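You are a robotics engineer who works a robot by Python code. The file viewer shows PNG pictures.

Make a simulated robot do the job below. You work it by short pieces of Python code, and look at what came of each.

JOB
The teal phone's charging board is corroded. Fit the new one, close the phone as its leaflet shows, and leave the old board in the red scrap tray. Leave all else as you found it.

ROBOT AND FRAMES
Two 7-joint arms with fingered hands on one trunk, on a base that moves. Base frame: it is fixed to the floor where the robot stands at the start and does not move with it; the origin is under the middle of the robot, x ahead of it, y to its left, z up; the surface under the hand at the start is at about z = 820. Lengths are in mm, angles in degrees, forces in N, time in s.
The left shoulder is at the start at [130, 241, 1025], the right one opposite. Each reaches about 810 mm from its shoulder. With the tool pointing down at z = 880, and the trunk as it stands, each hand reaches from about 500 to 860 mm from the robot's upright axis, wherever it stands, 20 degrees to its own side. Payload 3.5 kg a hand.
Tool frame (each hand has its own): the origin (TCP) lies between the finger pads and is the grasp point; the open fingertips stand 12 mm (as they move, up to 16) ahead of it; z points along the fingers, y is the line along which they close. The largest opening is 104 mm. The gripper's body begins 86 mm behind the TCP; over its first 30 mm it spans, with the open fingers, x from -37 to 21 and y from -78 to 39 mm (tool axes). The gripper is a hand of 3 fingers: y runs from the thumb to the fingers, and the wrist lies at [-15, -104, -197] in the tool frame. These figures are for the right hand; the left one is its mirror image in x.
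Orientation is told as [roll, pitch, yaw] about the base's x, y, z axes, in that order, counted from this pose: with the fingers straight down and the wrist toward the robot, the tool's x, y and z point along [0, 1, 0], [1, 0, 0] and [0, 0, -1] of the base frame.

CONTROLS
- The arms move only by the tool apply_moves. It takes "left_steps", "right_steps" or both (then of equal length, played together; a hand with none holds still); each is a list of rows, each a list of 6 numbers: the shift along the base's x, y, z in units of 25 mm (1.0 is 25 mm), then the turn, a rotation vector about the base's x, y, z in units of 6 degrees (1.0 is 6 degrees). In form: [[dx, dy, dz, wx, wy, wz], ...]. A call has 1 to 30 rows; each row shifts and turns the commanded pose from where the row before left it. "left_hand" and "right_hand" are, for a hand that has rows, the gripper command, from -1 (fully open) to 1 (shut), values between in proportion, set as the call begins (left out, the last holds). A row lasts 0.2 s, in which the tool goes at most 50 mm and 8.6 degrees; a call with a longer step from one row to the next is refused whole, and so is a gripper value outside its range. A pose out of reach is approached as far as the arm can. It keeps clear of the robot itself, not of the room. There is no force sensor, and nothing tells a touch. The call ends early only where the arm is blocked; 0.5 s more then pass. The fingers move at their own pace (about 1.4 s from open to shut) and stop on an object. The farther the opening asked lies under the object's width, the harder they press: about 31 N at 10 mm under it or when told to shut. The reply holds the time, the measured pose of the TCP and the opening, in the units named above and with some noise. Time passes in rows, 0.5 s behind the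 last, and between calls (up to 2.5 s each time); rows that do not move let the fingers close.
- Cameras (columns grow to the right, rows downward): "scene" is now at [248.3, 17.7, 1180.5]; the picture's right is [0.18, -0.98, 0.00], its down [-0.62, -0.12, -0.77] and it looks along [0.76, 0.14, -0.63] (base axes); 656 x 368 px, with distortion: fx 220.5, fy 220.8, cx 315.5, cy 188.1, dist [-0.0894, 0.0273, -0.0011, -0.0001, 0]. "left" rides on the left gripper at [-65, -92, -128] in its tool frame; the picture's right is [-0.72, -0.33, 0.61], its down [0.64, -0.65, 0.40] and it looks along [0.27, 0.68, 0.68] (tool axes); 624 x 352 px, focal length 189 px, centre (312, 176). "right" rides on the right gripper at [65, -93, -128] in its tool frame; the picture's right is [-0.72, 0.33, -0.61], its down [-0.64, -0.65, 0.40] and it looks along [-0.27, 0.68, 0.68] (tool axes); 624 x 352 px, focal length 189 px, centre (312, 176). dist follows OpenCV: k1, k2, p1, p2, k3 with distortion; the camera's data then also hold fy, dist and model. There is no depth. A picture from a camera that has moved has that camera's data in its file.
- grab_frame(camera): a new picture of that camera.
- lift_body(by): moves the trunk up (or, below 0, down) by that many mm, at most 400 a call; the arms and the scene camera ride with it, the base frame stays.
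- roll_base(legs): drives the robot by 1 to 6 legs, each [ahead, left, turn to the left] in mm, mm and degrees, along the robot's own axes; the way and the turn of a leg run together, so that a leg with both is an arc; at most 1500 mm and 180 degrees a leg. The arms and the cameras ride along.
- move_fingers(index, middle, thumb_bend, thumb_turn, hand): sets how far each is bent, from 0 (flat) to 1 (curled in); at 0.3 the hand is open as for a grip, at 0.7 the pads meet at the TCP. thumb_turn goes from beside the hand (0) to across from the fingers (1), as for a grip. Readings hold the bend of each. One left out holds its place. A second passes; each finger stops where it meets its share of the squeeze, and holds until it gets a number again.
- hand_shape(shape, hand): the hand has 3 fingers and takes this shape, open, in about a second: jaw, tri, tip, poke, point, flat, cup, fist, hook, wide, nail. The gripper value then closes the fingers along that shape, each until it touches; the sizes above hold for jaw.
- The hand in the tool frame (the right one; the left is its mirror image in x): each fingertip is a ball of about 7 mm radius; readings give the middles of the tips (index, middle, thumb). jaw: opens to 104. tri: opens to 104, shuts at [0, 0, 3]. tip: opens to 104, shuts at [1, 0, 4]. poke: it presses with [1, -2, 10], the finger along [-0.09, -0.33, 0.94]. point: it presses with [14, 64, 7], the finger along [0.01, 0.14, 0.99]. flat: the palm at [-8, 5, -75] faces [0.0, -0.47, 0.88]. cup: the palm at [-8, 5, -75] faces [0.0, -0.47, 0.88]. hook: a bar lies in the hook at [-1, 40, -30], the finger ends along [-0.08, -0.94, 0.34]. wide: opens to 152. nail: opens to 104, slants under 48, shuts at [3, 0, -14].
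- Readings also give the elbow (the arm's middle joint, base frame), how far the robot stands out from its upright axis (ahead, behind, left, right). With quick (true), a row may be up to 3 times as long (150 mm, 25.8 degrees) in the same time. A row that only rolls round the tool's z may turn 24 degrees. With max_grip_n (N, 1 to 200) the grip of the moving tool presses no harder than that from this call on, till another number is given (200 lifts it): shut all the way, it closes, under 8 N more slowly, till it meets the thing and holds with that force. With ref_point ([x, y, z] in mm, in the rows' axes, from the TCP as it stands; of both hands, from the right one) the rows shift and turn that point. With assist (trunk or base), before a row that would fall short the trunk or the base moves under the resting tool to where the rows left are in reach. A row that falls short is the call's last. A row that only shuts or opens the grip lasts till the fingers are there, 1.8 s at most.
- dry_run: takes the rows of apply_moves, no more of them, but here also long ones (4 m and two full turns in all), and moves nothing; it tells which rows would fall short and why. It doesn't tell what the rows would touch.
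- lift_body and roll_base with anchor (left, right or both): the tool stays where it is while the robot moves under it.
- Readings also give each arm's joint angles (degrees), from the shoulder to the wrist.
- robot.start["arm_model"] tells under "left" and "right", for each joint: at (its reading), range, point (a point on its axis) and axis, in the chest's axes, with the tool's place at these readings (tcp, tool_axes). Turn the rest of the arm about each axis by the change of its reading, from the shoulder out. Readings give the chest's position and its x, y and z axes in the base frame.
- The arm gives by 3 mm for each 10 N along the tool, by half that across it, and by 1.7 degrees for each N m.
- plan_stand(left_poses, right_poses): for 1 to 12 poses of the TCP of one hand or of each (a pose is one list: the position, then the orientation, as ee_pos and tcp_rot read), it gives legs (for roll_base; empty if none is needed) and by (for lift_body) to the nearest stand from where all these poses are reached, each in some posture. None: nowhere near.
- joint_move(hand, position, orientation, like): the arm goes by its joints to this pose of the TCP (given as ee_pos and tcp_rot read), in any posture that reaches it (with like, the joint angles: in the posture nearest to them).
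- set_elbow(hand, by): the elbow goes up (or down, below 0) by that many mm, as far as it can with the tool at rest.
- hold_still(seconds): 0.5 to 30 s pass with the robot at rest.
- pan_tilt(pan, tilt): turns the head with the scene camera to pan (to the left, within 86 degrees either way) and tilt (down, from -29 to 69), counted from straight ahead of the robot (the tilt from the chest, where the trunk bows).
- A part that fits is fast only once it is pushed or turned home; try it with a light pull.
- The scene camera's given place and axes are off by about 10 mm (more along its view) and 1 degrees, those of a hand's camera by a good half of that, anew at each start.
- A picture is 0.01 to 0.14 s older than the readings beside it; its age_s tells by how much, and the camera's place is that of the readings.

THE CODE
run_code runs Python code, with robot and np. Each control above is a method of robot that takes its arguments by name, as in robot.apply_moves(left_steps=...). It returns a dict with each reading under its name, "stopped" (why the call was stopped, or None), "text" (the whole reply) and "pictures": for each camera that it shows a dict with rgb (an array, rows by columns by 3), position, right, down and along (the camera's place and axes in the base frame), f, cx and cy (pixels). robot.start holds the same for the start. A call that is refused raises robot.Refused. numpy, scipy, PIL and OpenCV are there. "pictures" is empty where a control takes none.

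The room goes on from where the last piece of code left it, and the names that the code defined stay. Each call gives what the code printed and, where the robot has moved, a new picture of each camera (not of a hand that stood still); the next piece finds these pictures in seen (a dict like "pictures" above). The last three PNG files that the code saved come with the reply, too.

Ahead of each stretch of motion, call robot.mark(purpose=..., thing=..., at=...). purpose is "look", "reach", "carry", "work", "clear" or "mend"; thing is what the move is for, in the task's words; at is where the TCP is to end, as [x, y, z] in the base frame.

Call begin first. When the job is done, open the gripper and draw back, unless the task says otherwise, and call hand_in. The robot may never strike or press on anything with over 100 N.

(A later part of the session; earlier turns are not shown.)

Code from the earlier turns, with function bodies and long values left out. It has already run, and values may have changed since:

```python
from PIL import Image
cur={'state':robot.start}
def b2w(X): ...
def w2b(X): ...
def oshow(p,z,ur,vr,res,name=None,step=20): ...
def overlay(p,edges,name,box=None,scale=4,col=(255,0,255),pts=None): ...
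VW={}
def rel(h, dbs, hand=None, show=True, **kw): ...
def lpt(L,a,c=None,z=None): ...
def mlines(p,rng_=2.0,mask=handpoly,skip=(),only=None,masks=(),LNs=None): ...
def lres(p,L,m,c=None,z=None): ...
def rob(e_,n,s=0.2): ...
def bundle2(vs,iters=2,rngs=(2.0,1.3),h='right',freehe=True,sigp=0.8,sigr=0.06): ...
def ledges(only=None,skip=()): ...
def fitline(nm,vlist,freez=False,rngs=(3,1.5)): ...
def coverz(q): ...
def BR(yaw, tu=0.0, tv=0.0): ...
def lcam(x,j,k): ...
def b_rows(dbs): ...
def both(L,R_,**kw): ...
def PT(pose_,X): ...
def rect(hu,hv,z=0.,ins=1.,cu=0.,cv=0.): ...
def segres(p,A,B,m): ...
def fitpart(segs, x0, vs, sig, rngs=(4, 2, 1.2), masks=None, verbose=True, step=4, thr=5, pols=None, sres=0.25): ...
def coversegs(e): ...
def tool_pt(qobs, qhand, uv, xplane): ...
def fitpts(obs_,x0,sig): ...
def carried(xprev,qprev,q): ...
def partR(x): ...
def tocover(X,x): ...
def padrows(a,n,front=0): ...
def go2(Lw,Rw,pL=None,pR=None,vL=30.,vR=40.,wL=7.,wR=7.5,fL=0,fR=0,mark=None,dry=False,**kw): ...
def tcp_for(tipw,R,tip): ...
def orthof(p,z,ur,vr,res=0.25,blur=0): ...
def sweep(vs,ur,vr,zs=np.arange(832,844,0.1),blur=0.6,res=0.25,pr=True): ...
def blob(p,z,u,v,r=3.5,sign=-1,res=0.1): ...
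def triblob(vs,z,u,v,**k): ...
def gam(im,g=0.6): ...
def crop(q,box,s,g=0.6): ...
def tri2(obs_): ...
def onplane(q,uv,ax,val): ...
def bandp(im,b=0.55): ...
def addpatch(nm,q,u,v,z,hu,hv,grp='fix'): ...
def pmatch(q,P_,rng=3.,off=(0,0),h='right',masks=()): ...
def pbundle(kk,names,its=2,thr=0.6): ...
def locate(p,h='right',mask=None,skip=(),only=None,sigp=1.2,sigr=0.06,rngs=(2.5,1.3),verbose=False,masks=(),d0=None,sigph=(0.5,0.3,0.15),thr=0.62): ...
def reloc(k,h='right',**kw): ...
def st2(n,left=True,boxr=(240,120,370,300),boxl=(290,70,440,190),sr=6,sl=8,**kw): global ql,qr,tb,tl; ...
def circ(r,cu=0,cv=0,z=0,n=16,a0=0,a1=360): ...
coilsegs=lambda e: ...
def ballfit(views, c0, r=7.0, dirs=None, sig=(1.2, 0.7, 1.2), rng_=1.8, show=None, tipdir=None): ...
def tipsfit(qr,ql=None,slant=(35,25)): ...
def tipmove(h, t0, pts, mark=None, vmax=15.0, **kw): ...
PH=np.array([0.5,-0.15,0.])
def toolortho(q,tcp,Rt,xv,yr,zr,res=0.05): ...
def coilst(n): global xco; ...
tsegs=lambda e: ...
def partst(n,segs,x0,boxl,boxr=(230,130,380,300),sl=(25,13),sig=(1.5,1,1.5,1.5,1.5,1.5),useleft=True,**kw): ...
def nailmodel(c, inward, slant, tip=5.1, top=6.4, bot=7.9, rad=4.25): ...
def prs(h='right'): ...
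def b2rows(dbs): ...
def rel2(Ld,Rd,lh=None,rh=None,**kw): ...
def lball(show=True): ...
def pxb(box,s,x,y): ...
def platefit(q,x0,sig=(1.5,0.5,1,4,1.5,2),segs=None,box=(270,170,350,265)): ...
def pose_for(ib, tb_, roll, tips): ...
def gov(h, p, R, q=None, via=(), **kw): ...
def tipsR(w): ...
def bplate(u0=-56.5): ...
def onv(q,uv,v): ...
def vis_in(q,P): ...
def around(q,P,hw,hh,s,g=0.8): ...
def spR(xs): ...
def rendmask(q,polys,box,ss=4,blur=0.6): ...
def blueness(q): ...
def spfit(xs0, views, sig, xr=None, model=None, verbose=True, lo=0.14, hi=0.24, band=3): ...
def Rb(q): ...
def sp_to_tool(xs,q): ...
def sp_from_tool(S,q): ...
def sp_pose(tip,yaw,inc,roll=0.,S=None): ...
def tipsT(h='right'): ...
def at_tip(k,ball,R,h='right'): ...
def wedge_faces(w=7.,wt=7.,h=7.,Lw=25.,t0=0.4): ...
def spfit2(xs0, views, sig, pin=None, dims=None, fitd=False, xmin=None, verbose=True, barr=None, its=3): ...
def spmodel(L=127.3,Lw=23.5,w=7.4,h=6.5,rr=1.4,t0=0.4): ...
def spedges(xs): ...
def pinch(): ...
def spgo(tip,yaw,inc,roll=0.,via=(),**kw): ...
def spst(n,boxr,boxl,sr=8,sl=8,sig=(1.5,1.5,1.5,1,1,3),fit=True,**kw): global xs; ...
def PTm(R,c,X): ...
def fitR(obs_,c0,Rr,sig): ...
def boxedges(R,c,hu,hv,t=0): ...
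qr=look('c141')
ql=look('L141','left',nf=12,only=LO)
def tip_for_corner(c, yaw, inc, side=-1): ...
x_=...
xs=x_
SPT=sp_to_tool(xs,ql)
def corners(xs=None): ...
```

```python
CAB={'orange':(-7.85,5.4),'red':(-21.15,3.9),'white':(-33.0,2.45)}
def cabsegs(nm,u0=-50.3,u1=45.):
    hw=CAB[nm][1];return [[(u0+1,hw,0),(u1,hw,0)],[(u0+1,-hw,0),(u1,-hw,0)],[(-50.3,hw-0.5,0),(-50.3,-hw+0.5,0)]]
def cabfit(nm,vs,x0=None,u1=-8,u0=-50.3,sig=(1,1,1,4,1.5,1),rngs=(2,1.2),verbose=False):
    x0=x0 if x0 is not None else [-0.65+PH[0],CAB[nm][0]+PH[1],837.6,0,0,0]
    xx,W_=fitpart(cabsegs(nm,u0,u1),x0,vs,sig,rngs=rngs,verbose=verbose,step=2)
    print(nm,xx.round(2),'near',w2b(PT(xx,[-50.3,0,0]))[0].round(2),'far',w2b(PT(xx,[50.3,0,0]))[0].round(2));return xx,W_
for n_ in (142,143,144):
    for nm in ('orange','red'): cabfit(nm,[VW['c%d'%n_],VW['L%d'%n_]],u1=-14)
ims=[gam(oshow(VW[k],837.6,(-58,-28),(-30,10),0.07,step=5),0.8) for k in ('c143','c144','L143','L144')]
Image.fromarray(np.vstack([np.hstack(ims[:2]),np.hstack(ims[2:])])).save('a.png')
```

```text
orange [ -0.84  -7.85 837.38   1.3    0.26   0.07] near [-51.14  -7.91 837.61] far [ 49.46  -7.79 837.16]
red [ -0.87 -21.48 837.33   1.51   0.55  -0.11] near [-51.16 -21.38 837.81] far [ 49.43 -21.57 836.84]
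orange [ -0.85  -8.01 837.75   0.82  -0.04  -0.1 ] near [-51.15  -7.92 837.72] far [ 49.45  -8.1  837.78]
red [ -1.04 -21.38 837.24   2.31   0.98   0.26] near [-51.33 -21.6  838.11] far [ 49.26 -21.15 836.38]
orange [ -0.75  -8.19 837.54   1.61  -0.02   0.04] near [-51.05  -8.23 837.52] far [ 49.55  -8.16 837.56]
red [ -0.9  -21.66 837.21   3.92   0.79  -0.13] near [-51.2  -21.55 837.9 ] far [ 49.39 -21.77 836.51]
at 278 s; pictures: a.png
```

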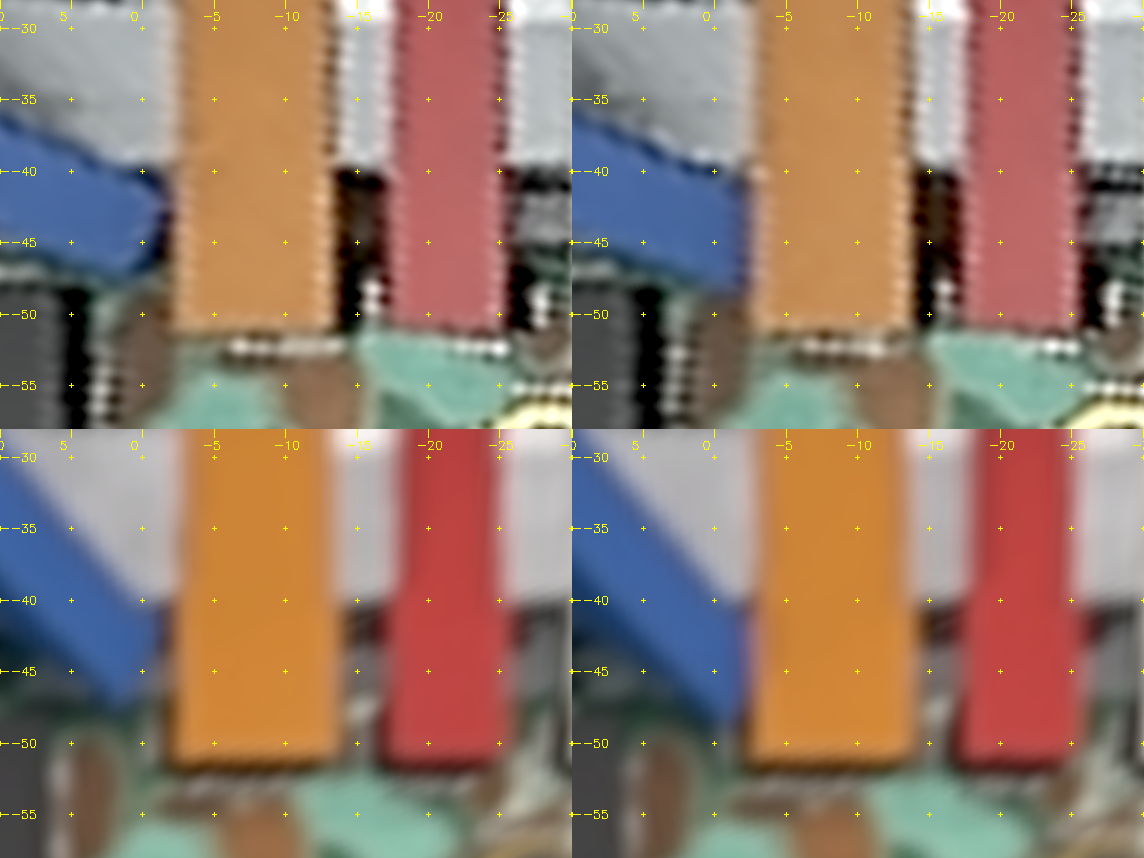

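```python
rel('left',[(-0.3,-0.9,0.6),(-0.3,-0.9,0.7),(0,0,0.7)])
spst(145,(235,135,315,205),(385,80,485,170),12,11,fit=False);print(corners(),cur['state']['left_fingertips'])
for nm in ('orange','red'): cabfit(nm,[qr,ql],u1=-14)
ims=[gam(oshow(VW[k],837.6,(-58,-28),(-30,10),0.07,step=5),0.8) for k in ('c144','c145','L144','L145')]
Image.fromarray(np.vstack([np.hstack(ims[:2]),np.hstack(ims[2:])])).save('a.png')
```

```text
t 279.3 stop None [  0.65  85.57 869.  ] [15.1, 0.5, -6.4] w 0.5 [[-5.7, 5.9, 4.2], [10.4, 6.6, 4.2], [1.2, -9.9, 2.4]]
   lines 167 patches ['lab', 'lab2', 'scrNR', 'tph_nr', 'binp'] ph [-0.02  0.23 -0.03] sd [0.14 0.11 0.11]
look c145 tcp(b) [  2.56 -26.55 848.56] rpy [ 0.18  0.   89.95] | cam [  2.37 -26.59 849.29] | read [  2.74 -29.77 847.7 ] d [ 0.2  -0.04 -0.82  0.06  0.01  0.02]
R tips [[0.9, -7.1, 862.9], [1.3, -46.6, 864.0]] w 23.5 [0.71, 0.93, 0.5, 1.0]
   lines 136 patches ['scrNL', 'scrNR', 'tph_nr', 'bLi', 'bmod'] ph [ 0.17 -0.25  0.03] sd [0.15 0.18 0.13]
look L145 tcp(b) [  0.81  85.27 870.83] rpy [ 15.     0.56 -25.68] | cam [  1.06  84.7  868.97] | read [  0.65  85.57 869.  ] d [-0.36  0.38  1.86 -0.03 -0.02  0.08]
L tip [  4.2  78.8 865.2] [-5.7, 5.9, 4.2]
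pred    [-45.73  -4.03 837.53  64.15  15.62   7.44]
[[-42.56  -5.43 837.1 ]
 [-48.91  -2.62 837.97]] [[-5.7, 5.9, 4.2], [10.4, 6.6, 4.2], [1.2, -9.9, 2.4]]
orange [ -0.67  -8.78 837.39   1.75   0.12   0.21] near [-50.97  -8.97 837.5 ] far [ 49.63  -8.59 837.29]
red [ -0.69 -22.21 837.43   2.71   0.39   0.05] near [-50.99 -22.26 837.77] far [ 49.6  -22.17 837.09]
at 279 s; pictures: scene, r.png, l.png, a.png
```

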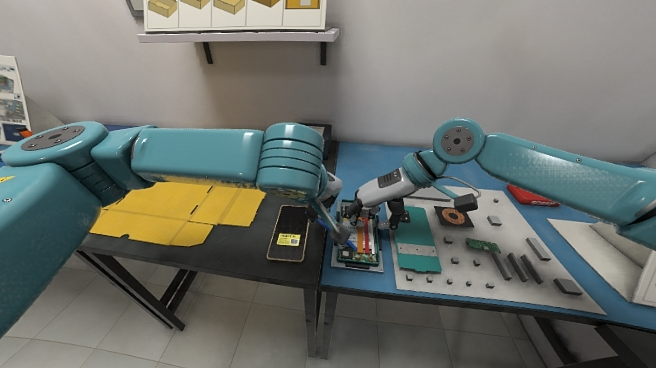

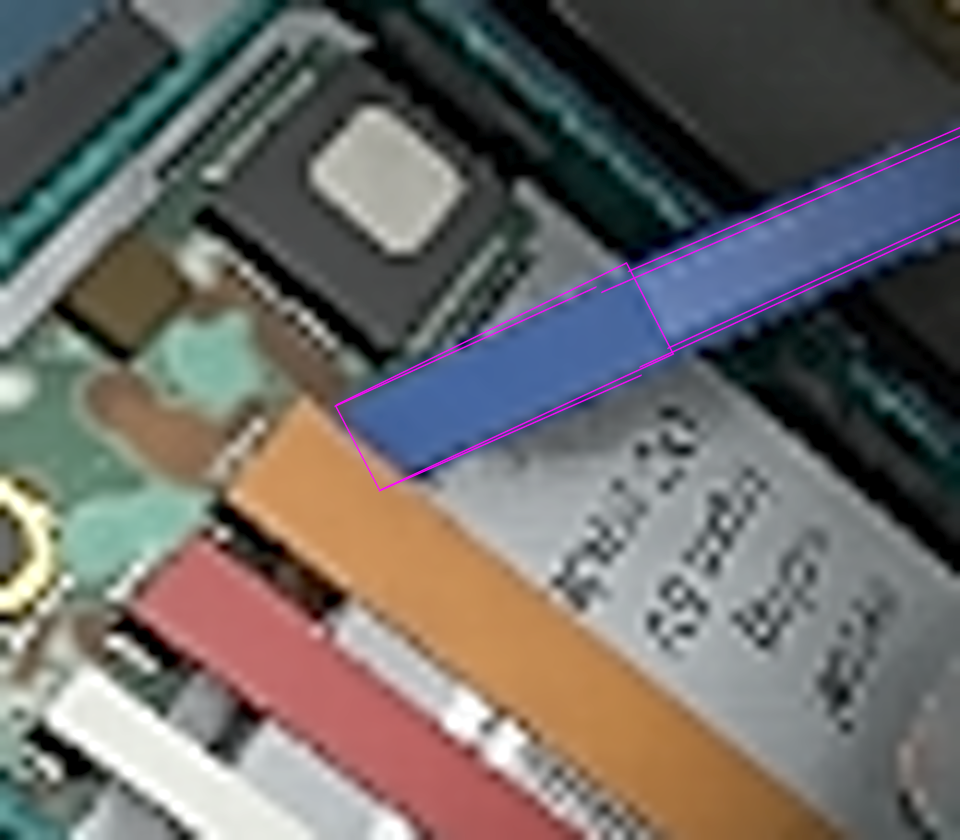

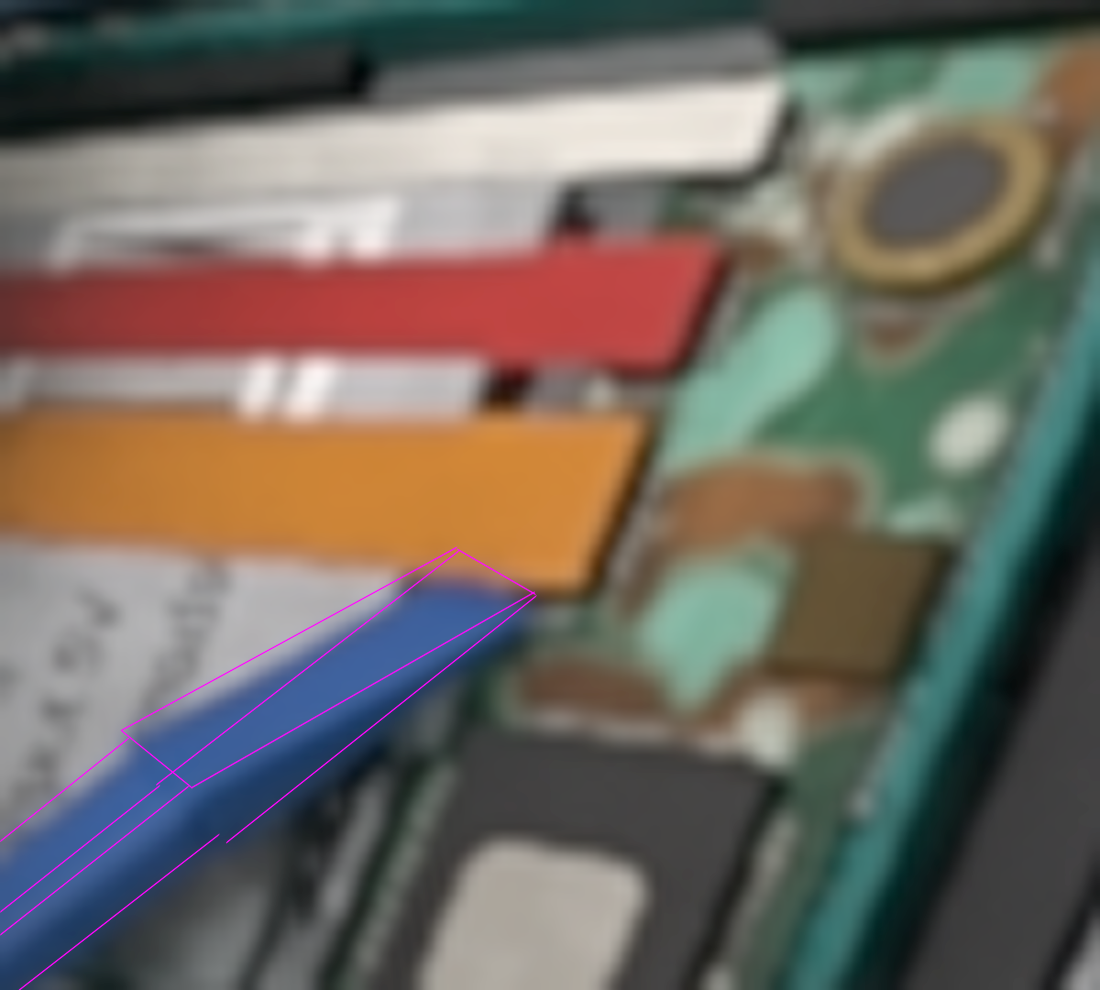

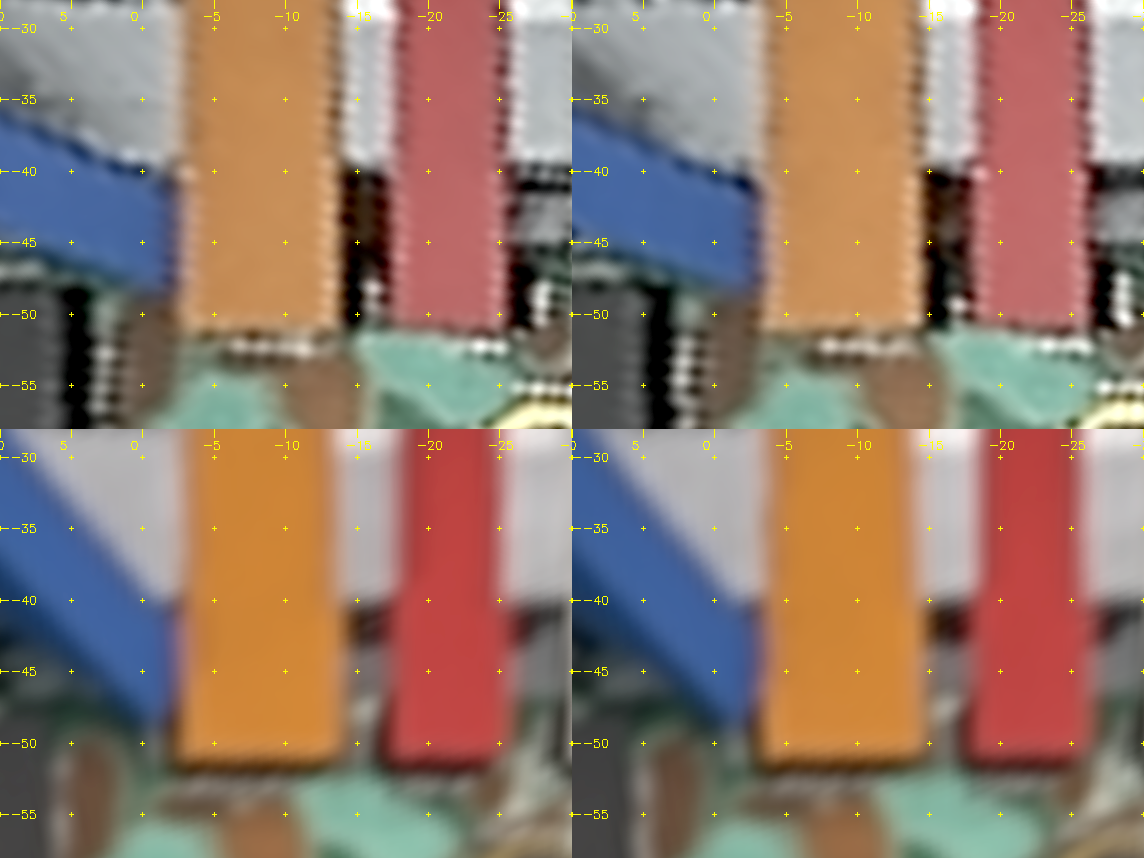

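```python
rel('left',[(-0.3,-0.8,0.6),(-0.2,-0.5,1.2),(0,0,1.2)])
spst(146,(235,135,315,205),(385,80,485,170),12,11,fit=False);print(corners(),cur['state']['left_fingertips'])
for nm in ('orange','red'): cabfit(nm,[qr,ql],u1=-14,rngs=(3,2,1.2))
ims=[gam(oshow(VW[k],837.6,(-58,-28),(-30,10),0.07,step=5),0.8) for k in ('c145','c146','L145','L146')]
Image.fromarray(np.vstack([np.hstack(ims[:2]),np.hstack(ims[2:])])).save('a.png')
```

```text
t 280.2 stop None [  1.34  85.12 872.5 ] [15.2, 0.4, -6.3] w 0.5 [[-6.7, 5.9, 3.9], [10.2, 6.0, 4.3], [0.1, -9.8, 1.9]]
   lines 167 patches ['lab', 'lab2', 'scrNR', 'tph_nr', 'binp'] ph [-0.01  0.21 -0.03] sd [0.14 0.11 0.11]
look c146 tcp(b) [  2.54 -26.63 848.57] rpy [ 0.17  0.   89.94] | cam [  2.35 -26.69 849.39] | read [  2.71 -29.86 847.7 ] d [ 0.21 -0.02 -0.92  0.06  0.01  0.02]
R tips [[0.9, -7.2, 862.9], [1.3, -46.7, 864.0]] w 23.5 [0.71, 0.93, 0.5, 1.0]
   lines 136 patches ['scrNL', 'scrNR', 'tph_nr', 'bLi', 'bmod'] ph [ 0.22 -0.16  0.03] sd [0.16 0.19 0.13]
look L146 tcp(b) [ -0.49  84.92 874.  ] rpy [ 15.11   0.49 -25.52] | cam [ -1.22  84.87 873.54] | read [  1.34  85.12 872.5 ] d [ 0.62  0.33  0.44 -0.02 -0.03 -0.01]
L tip [  2.4  77.5 868.4] [-6.7, 5.9, 3.9]
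pred    [-46.72  -4.47 840.51  64.33  15.73   7.36]
[[-43.54  -5.87 840.08]
 [-49.9   -3.08 840.94]] [[-6.7, 5.9, 3.9], [10.2, 6.0, 4.3], [0.1, -9.8, 1.9]]
orange [ -0.69  -8.8  837.26   1.5    0.29   0.18] near [-50.99  -8.96 837.51] far [ 49.61  -8.65 837.01]
red [ -0.71 -22.13 837.3    2.27   0.72   0.28] near [-51.   -22.37 837.93] far [ 49.59 -21.89 836.67]
at 280 s; pictures: scene, left, r.png, l.png, a.png
```

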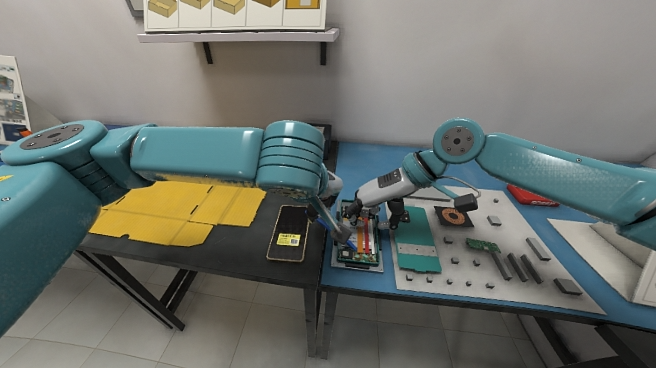

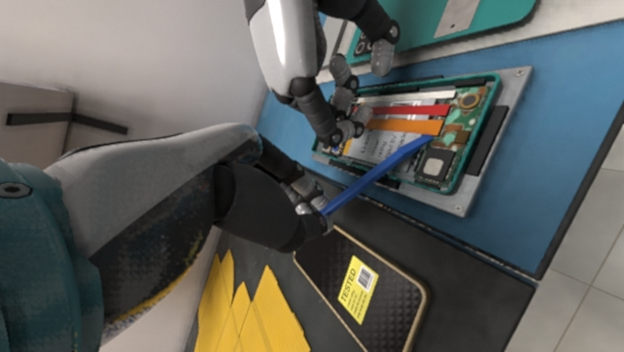

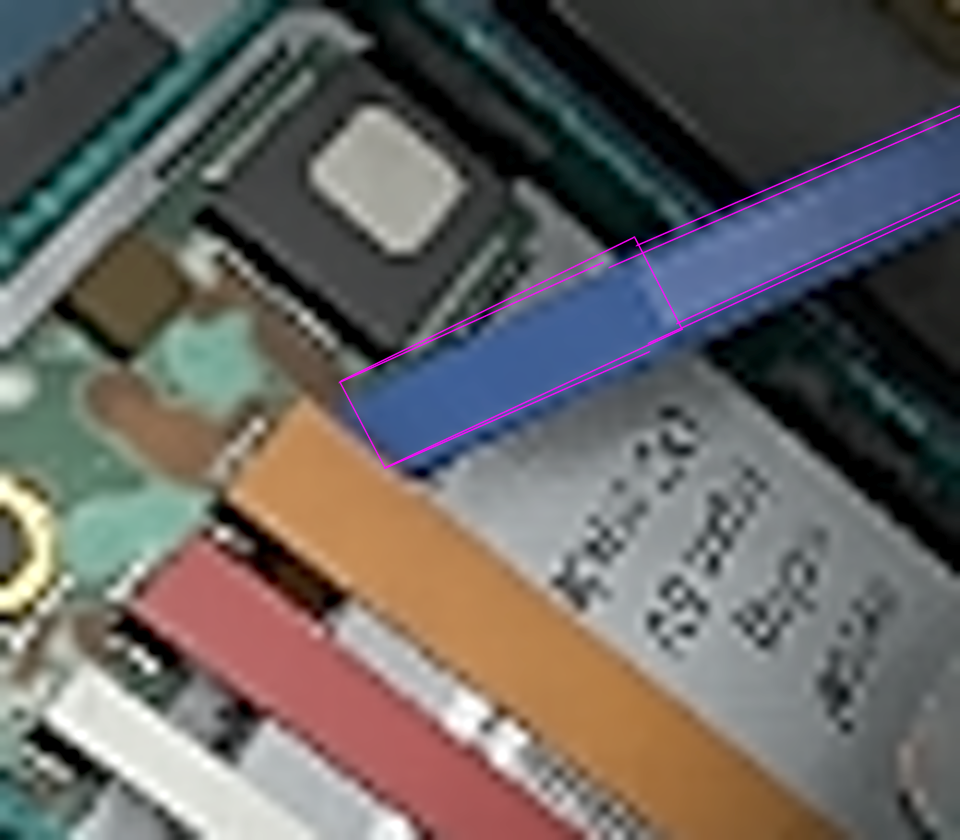

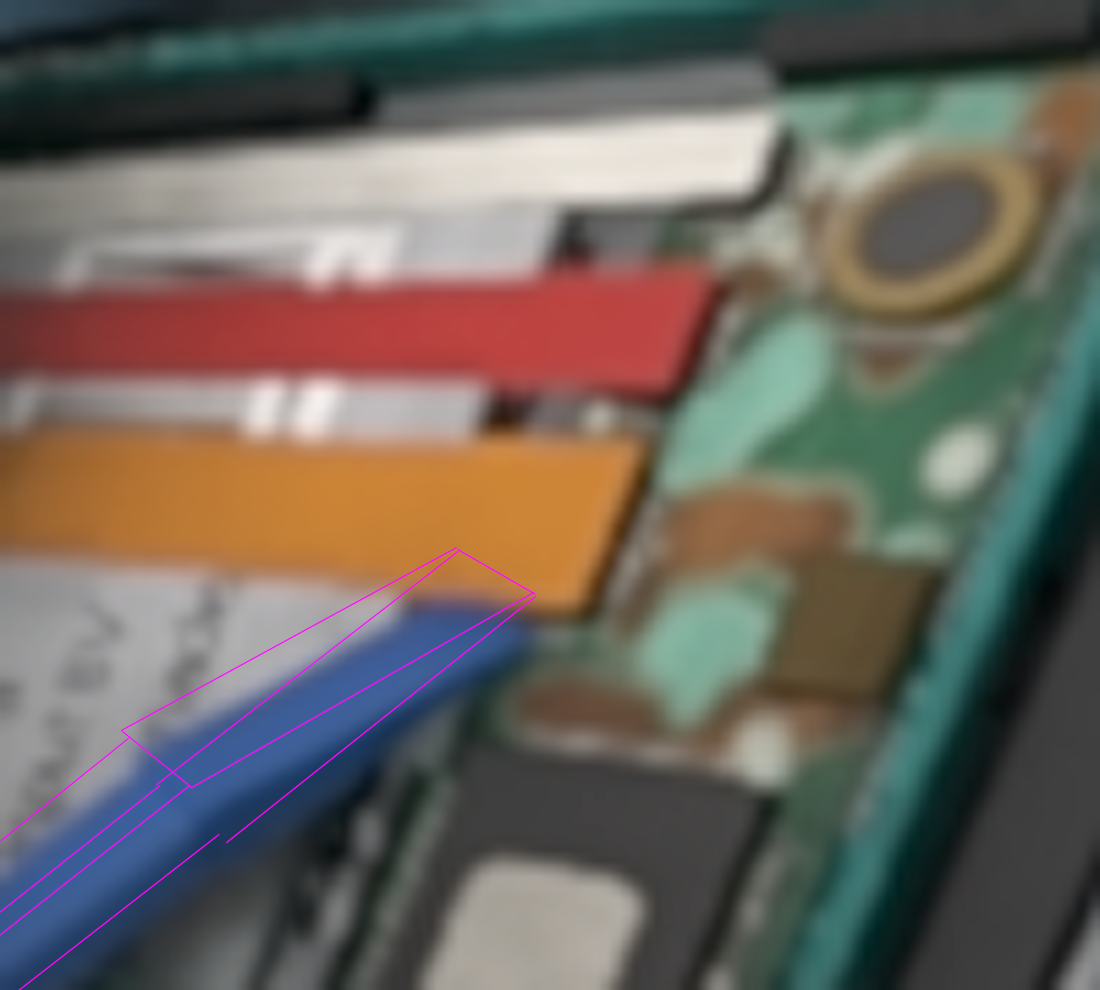

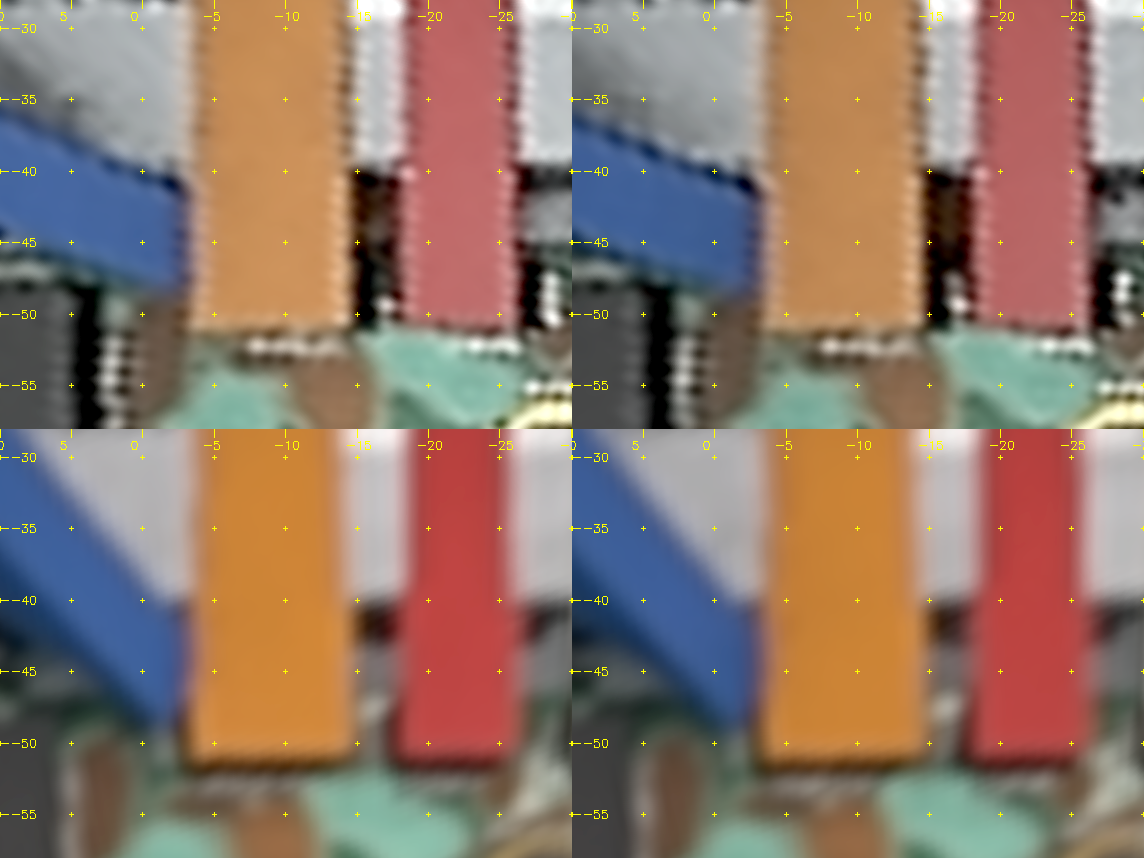

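```python
x0_=sp_from_tool(SPT,ql)
spgo((x0_[0],x0_[1],836.7),x0_[3],10.0,x0_[5],via=[((x0_[0],x0_[1],837.2),x0_[3],15.5,x0_[5])],vmax=4.,wmax=2.5,mark=('work','orange cable'))
spst(147,(235,135,315,205),(385,80,485,170),12,11,fit=False);print(corners(),cur['state']['left_fingertips'])
for nm in ('orange','red'): cabfit(nm,[qr,ql],u1=-14,rngs=(3,2,1.2))
ims=[gam(oshow(VW[k],837.6,(-58,-28),(-30,10),0.07,step=5),0.8) for k in ('c146','c147','L146','L147')]
Image.fromarray(np.vstack([np.hstack(ims[:2]),np.hstack(ims[2:])])).save('a.png')
```

```text
t 281.7 [  0.52  87.63 856.8 ] [9.2, 0.6, -6.4] w 0.0 [[-6.2, 6.2, 3.5], [14.2, 6.8, 4.4], [0.5, -10.6, 2.1]] [0.7, 0.7, 0.67, 1.0]
   lines 166 patches ['lab', 'lab2', 'scrNR', 'tph_nr', 'binp'] ph [ 0.01  0.18 -0.04] sd [0.14 0.12 0.11]
look c147 tcp(b) [  2.51 -26.73 848.56] rpy [ 0.17 -0.   89.93] | cam [  2.34 -26.78 849.31] | read [  2.67 -29.96 847.7 ] d [ 0.17 -0.03 -0.84  0.06  0.    0.01]
R tips [[0.9, -7.3, 862.9], [1.2, -46.8, 864.0]] w 23.5 [0.71, 0.93, 0.5, 1.0]
   lines 139 patches ['scrNL', 'scrNR', 'tph_nr', 'blue', 'dark', 'bLi', 'bmod', 'binp'] ph [ 0.08 -0.07  0.01] sd [0.15 0.17 0.14]
look L147 tcp(b) [  0.74  87.63 859.57] rpy [  9.24   0.73 -25.67] | cam [  0.89  87.45 859.27] | read [  0.52  87.63 856.8 ] d [-0.2   0.05  0.25 -0.01 -0.04  0.06]
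L tip [  3.9  80.  855. ] [-6.2, 6.2, 3.5]
pred    [-46.99  -4.24 836.54  64.19   9.86   7.6 ]
[[-43.84  -5.68 836.09]
 [-50.15  -2.8  837.  ]] [[-6.2, 6.2, 3.5], [14.2, 6.8, 4.4], [0.5, -10.6, 2.1]]
orange [ -0.65  -8.69 837.49   1.03   0.22   0.38] near [-50.95  -9.02 837.68] far [ 49.65  -8.36 837.29]
red [ -0.71 -21.86 837.     2.16   1.07   0.58] near [-51.   -22.37 837.94] far [ 49.58 -21.34 836.06]
at 282 s; pictures: scene, left, r.png, l.png, a.png
```

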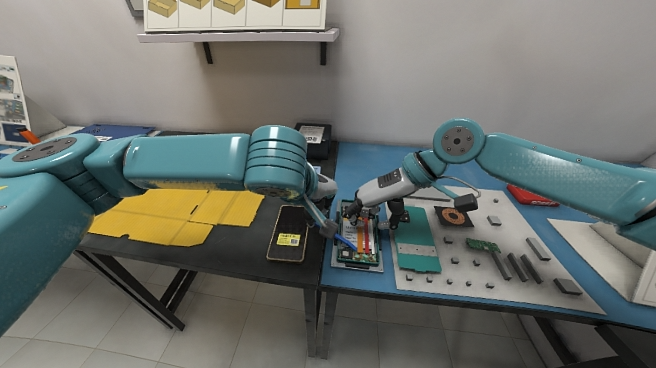

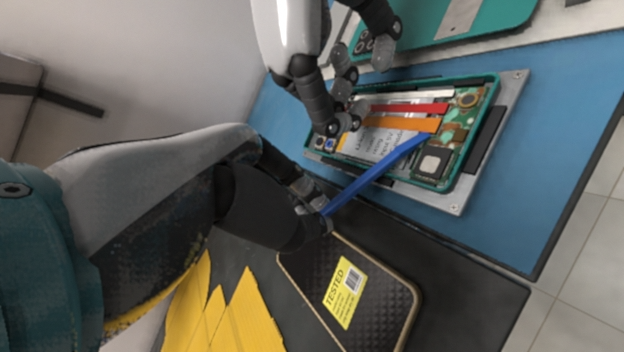

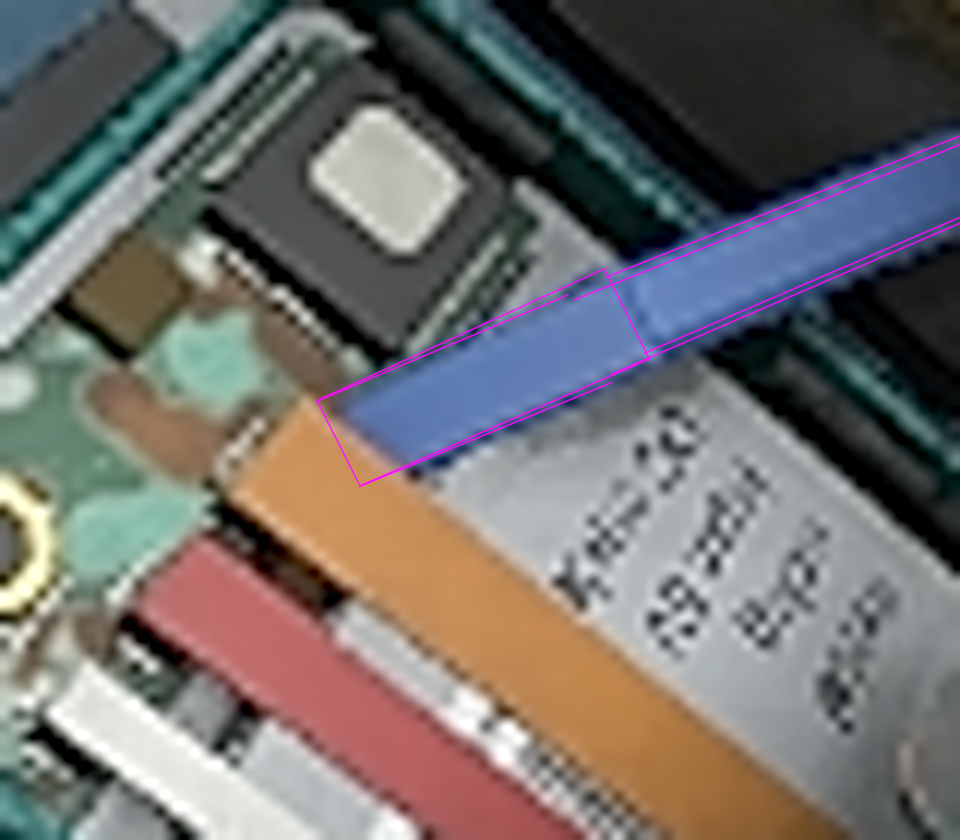

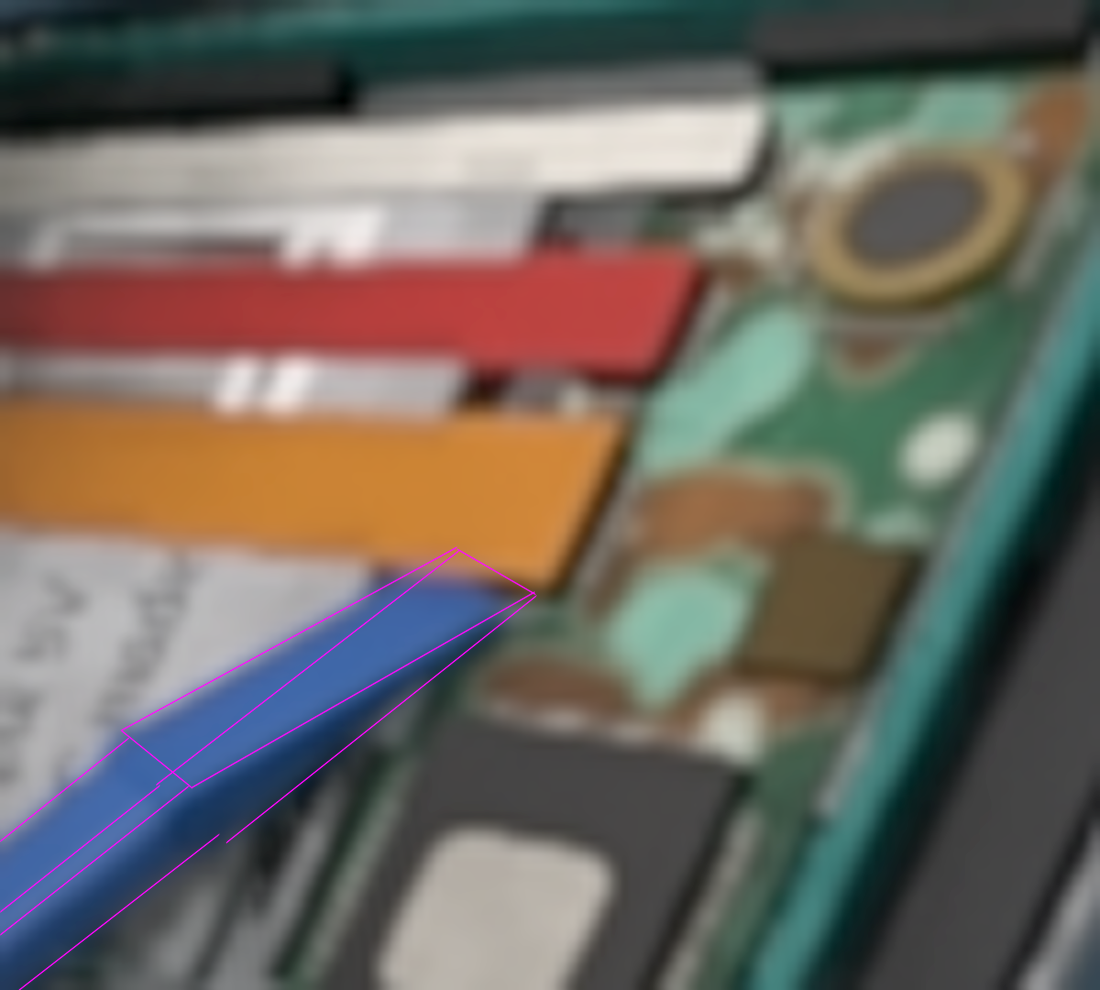

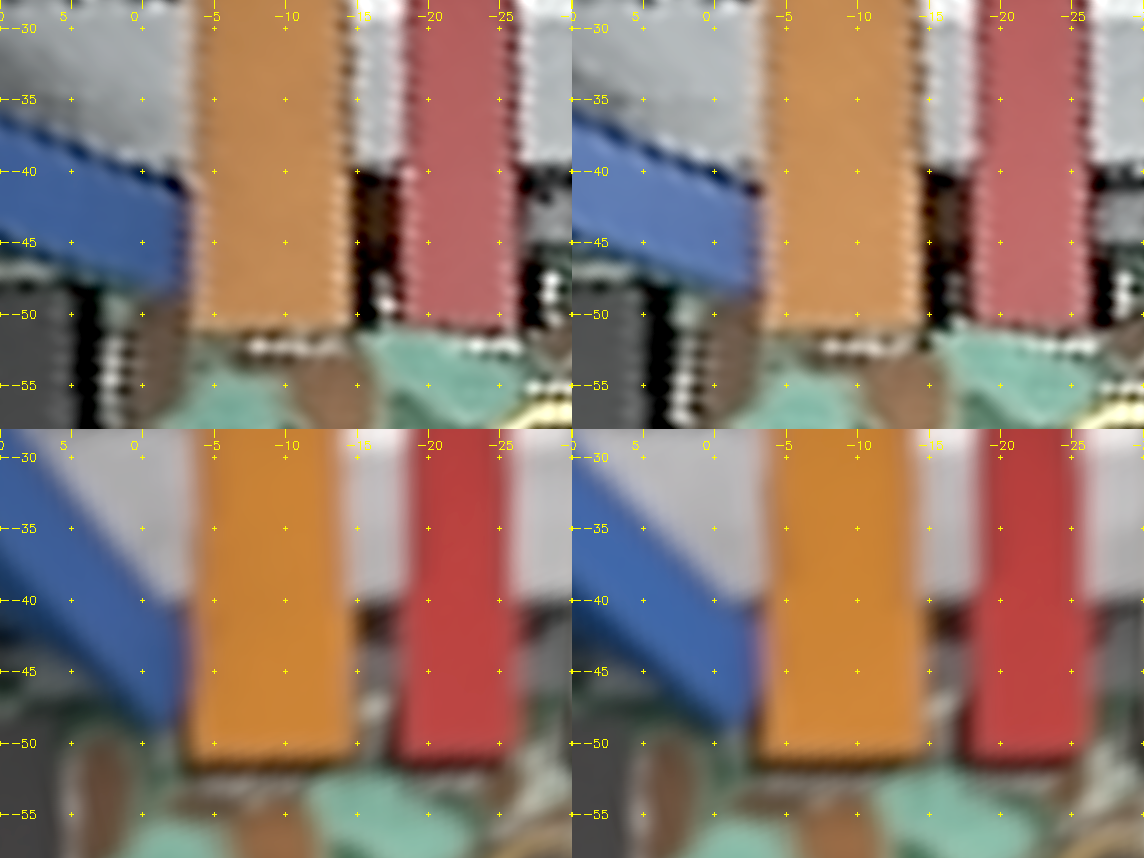

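```python
robot.mark(purpose='work',thing='orange cable',at=[float(v) for v in sp_pose((-47,-4.2,838),64.2,5,7.6)[0]])
rel('right',[(0,0.5,-6),(0,0.3,-7),(0,0,-3.3)])
x0_=sp_from_tool(SPT,ql)
spgo((x0_[0]+0.2,x0_[1]+0.4,838.0),x0_[3],4.8,x0_[5],vmax=3.,wmax=2.)
spst(148,(235,125,335,215),(385,70,485,170),10,10,fit=False);print(corners(),cur['state']['left_fingertips'])
for nm in ('orange','red'): cabfit(nm,[qr,ql],u1=-14,rngs=(3,2,1.2))
```

```text
t 282.7 stop None [  2.56 -28.75 831.6 ] [0.1, 0.0, 109.1] w 23.5 [[1.7, 19.4, -14.3], [-9.3, -3.4, -48.3], [1.3, -20.1, -15.4]]
t 284.0 [  2.07  89.95 850.4 ] [4.5, 0.6, -6.4] w 0.0 [[-4.9, 5.5, 3.9], [14.2, 6.8, 4.4], [0.5, -10.6, 2.1]] [0.7, 0.7, 0.67, 1.0]
   lines 169 patches ['lab', 'lab2', 'scrNR', 'tph_nr'] ph [0.05 0.35 0.  ] sd [0.13 0.1  0.17]
look c148 tcp(b) [  1.07 -26.9  832.85] rpy [ 0.1  -0.01 89.91] | cam [  1.12 -27.43 832.97] | read [  2.57 -28.44 831.3 ] d [-0.38  0.37 -0.25  0.06 -0.04 -0.04]
R tips [[-0.6, -7.5, 847.2], [-0.2, -47.0, 848.2]] w 23.6 [0.71, 0.93, 0.5, 1.0]
   lines 135 patches ['scrNL', 'scrNR', 'tph_nr', 'blue', 'red', 'dark', 'bmod'] ph [ 0.05 -0.09  0.04] sd [0.15 0.16 0.15]
look L148 tcp(b) [  0.54  86.31 851.44] rpy [  4.22   0.79 -25.79] | cam [  1.13  87.46 849.78] | read [  2.07  89.95 850.4 ] d [-0.11 -1.37  1.67 -0.03 -0.01  0.09]
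L tip [  3.4  79.8 847.1] [-4.9, 5.5, 3.9]
pred    [-48.    -6.97 837.57  64.13   4.84   7.64]
[[-44.87  -8.45 837.11]
 [-51.14  -5.49 838.03]] [[-4.9, 5.5, 3.9], [14.2, 6.8, 4.4], [0.5, -10.6, 2.1]]
orange [ -0.3   -8.9  836.59   3.91  -1.43   0.57] near [-50.58  -9.4  835.33] far [ 49.99  -8.4  837.85]
red [ -1.01 -22.02 836.62   5.73   2.15   1.08] near [-51.27 -22.97 838.51] far [ 49.24 -21.07 834.73]
at 284 s; pictures: scene, right, left, r.png, l.png
```

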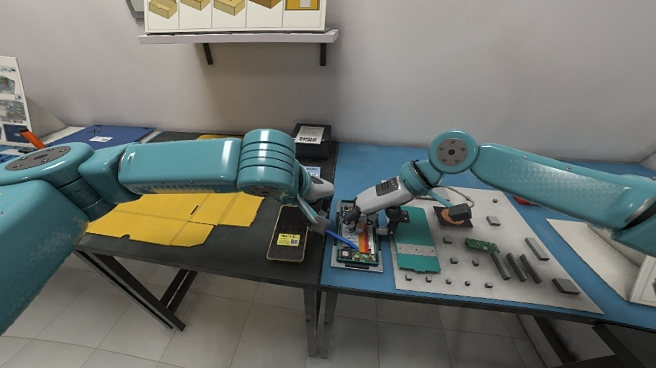

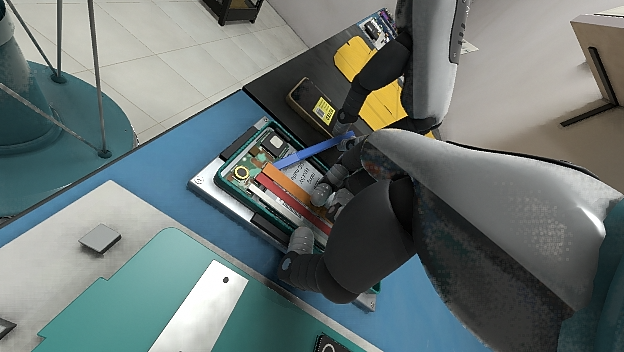

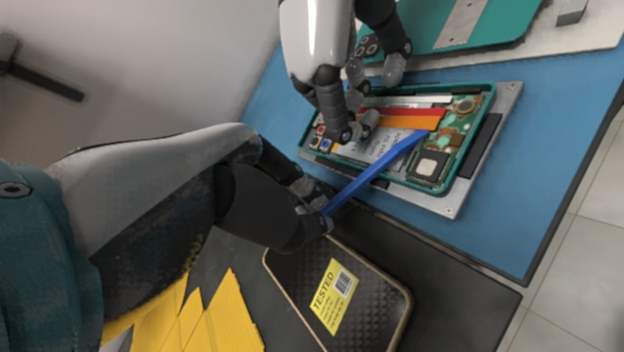

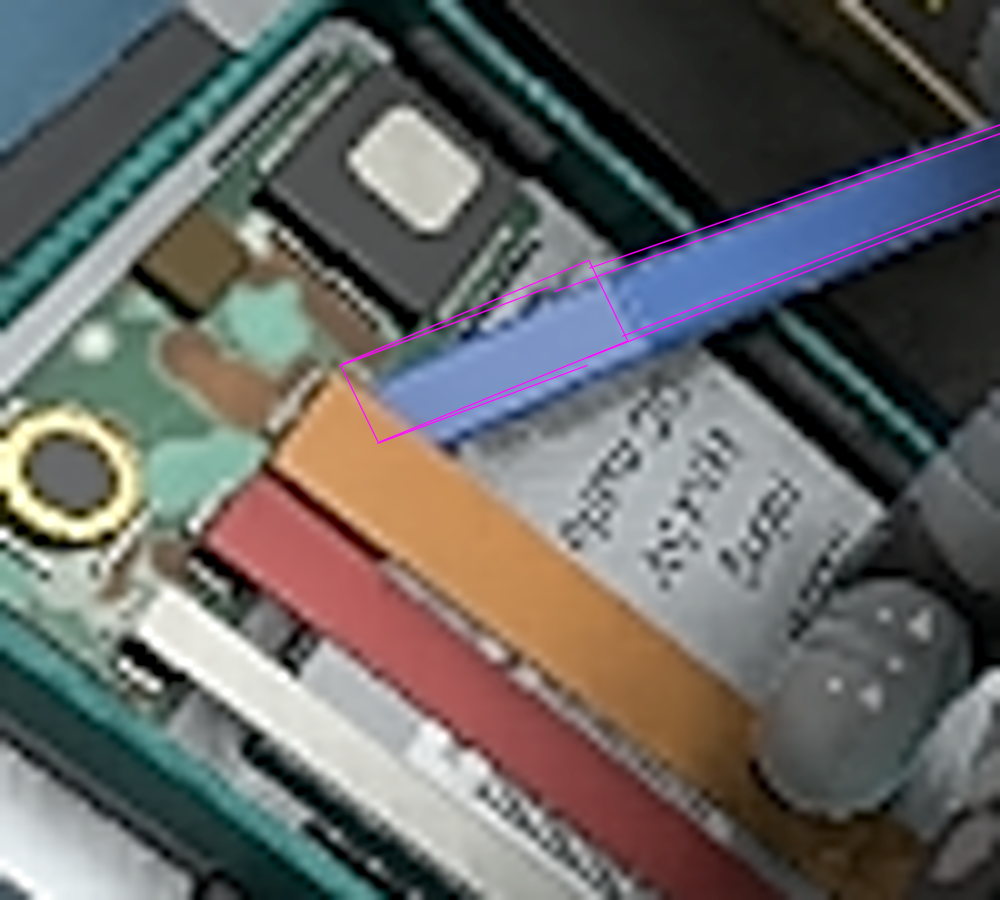

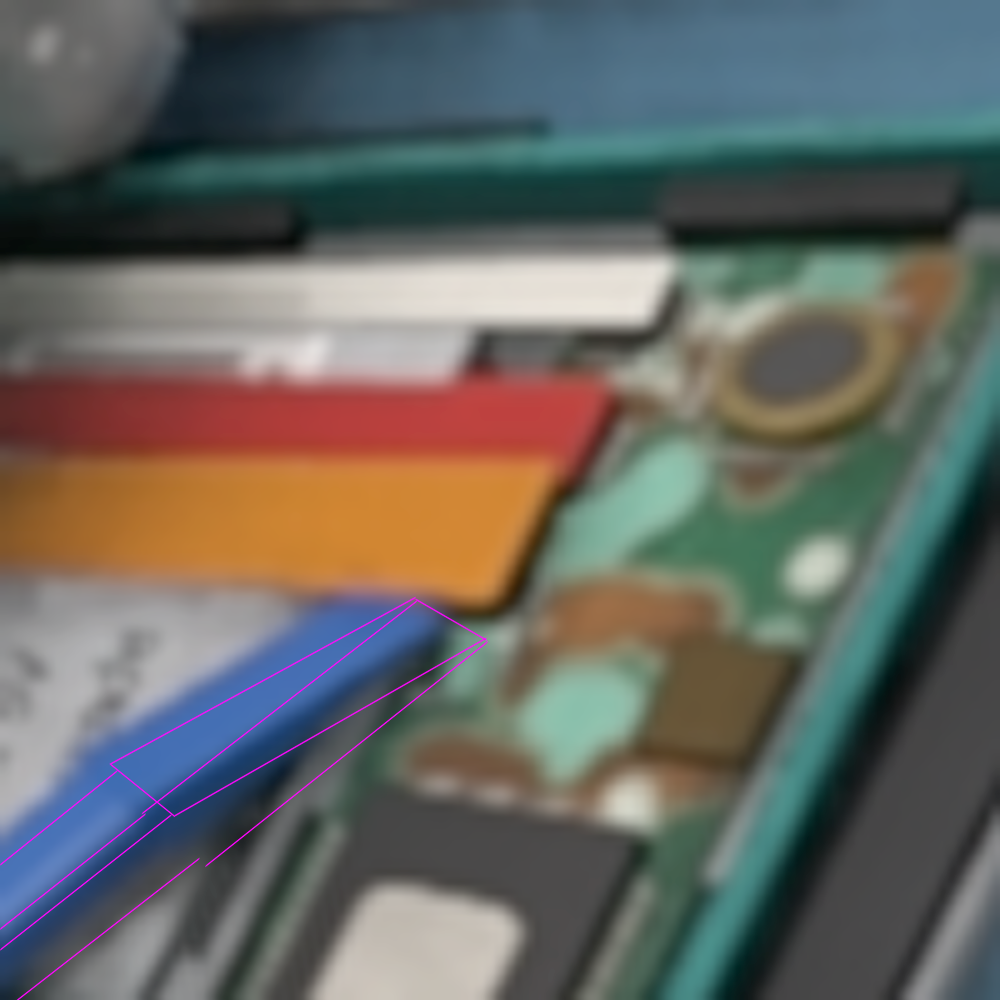

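```python
xo,W_=cabfit('orange',[qr,ql],x0=[-0.6,-9.7,838.5,0,1,1.5],u1=-14,sig=(1,1.5,1,8,1.5,1.5),rngs=(3,2,1.2))
x0_=sp_from_tool(SPT,ql)
xs=spfit2(x0_+[2.5,0.5,0,1.2,0,0],[qr,ql],(2,2,2,2,2,8),pin=(107.5,pinch(),np.array([1.5,3,1.5])),xmin=[7,7]);print(corners())
Image.fromarray(gam(overlay(qr,spedges(xs)+W_,None,(235,125,335,215),10),0.8)).save('r.png')
Image.fromarray(gam(overlay(ql,spedges(xs)+W_,None,(365,80,465,170),10),0.8)).save('l.png')
```

```text
orange [ -0.87 -10.8  839.06  -0.52   1.11   2.76] near [-51.1  -13.22 840.03] far [ 49.36  -8.38 838.08]
spudger [-44.69  -6.38 838.97  65.89   4.14   3.75] sd [0.12 0.22 0.11 0.06 0.13 0.62] cost 176
[[-41.5   -7.79 838.74]
 [-47.88  -4.96 839.2 ]]
at 284 s; pictures: r.png, l.png
```

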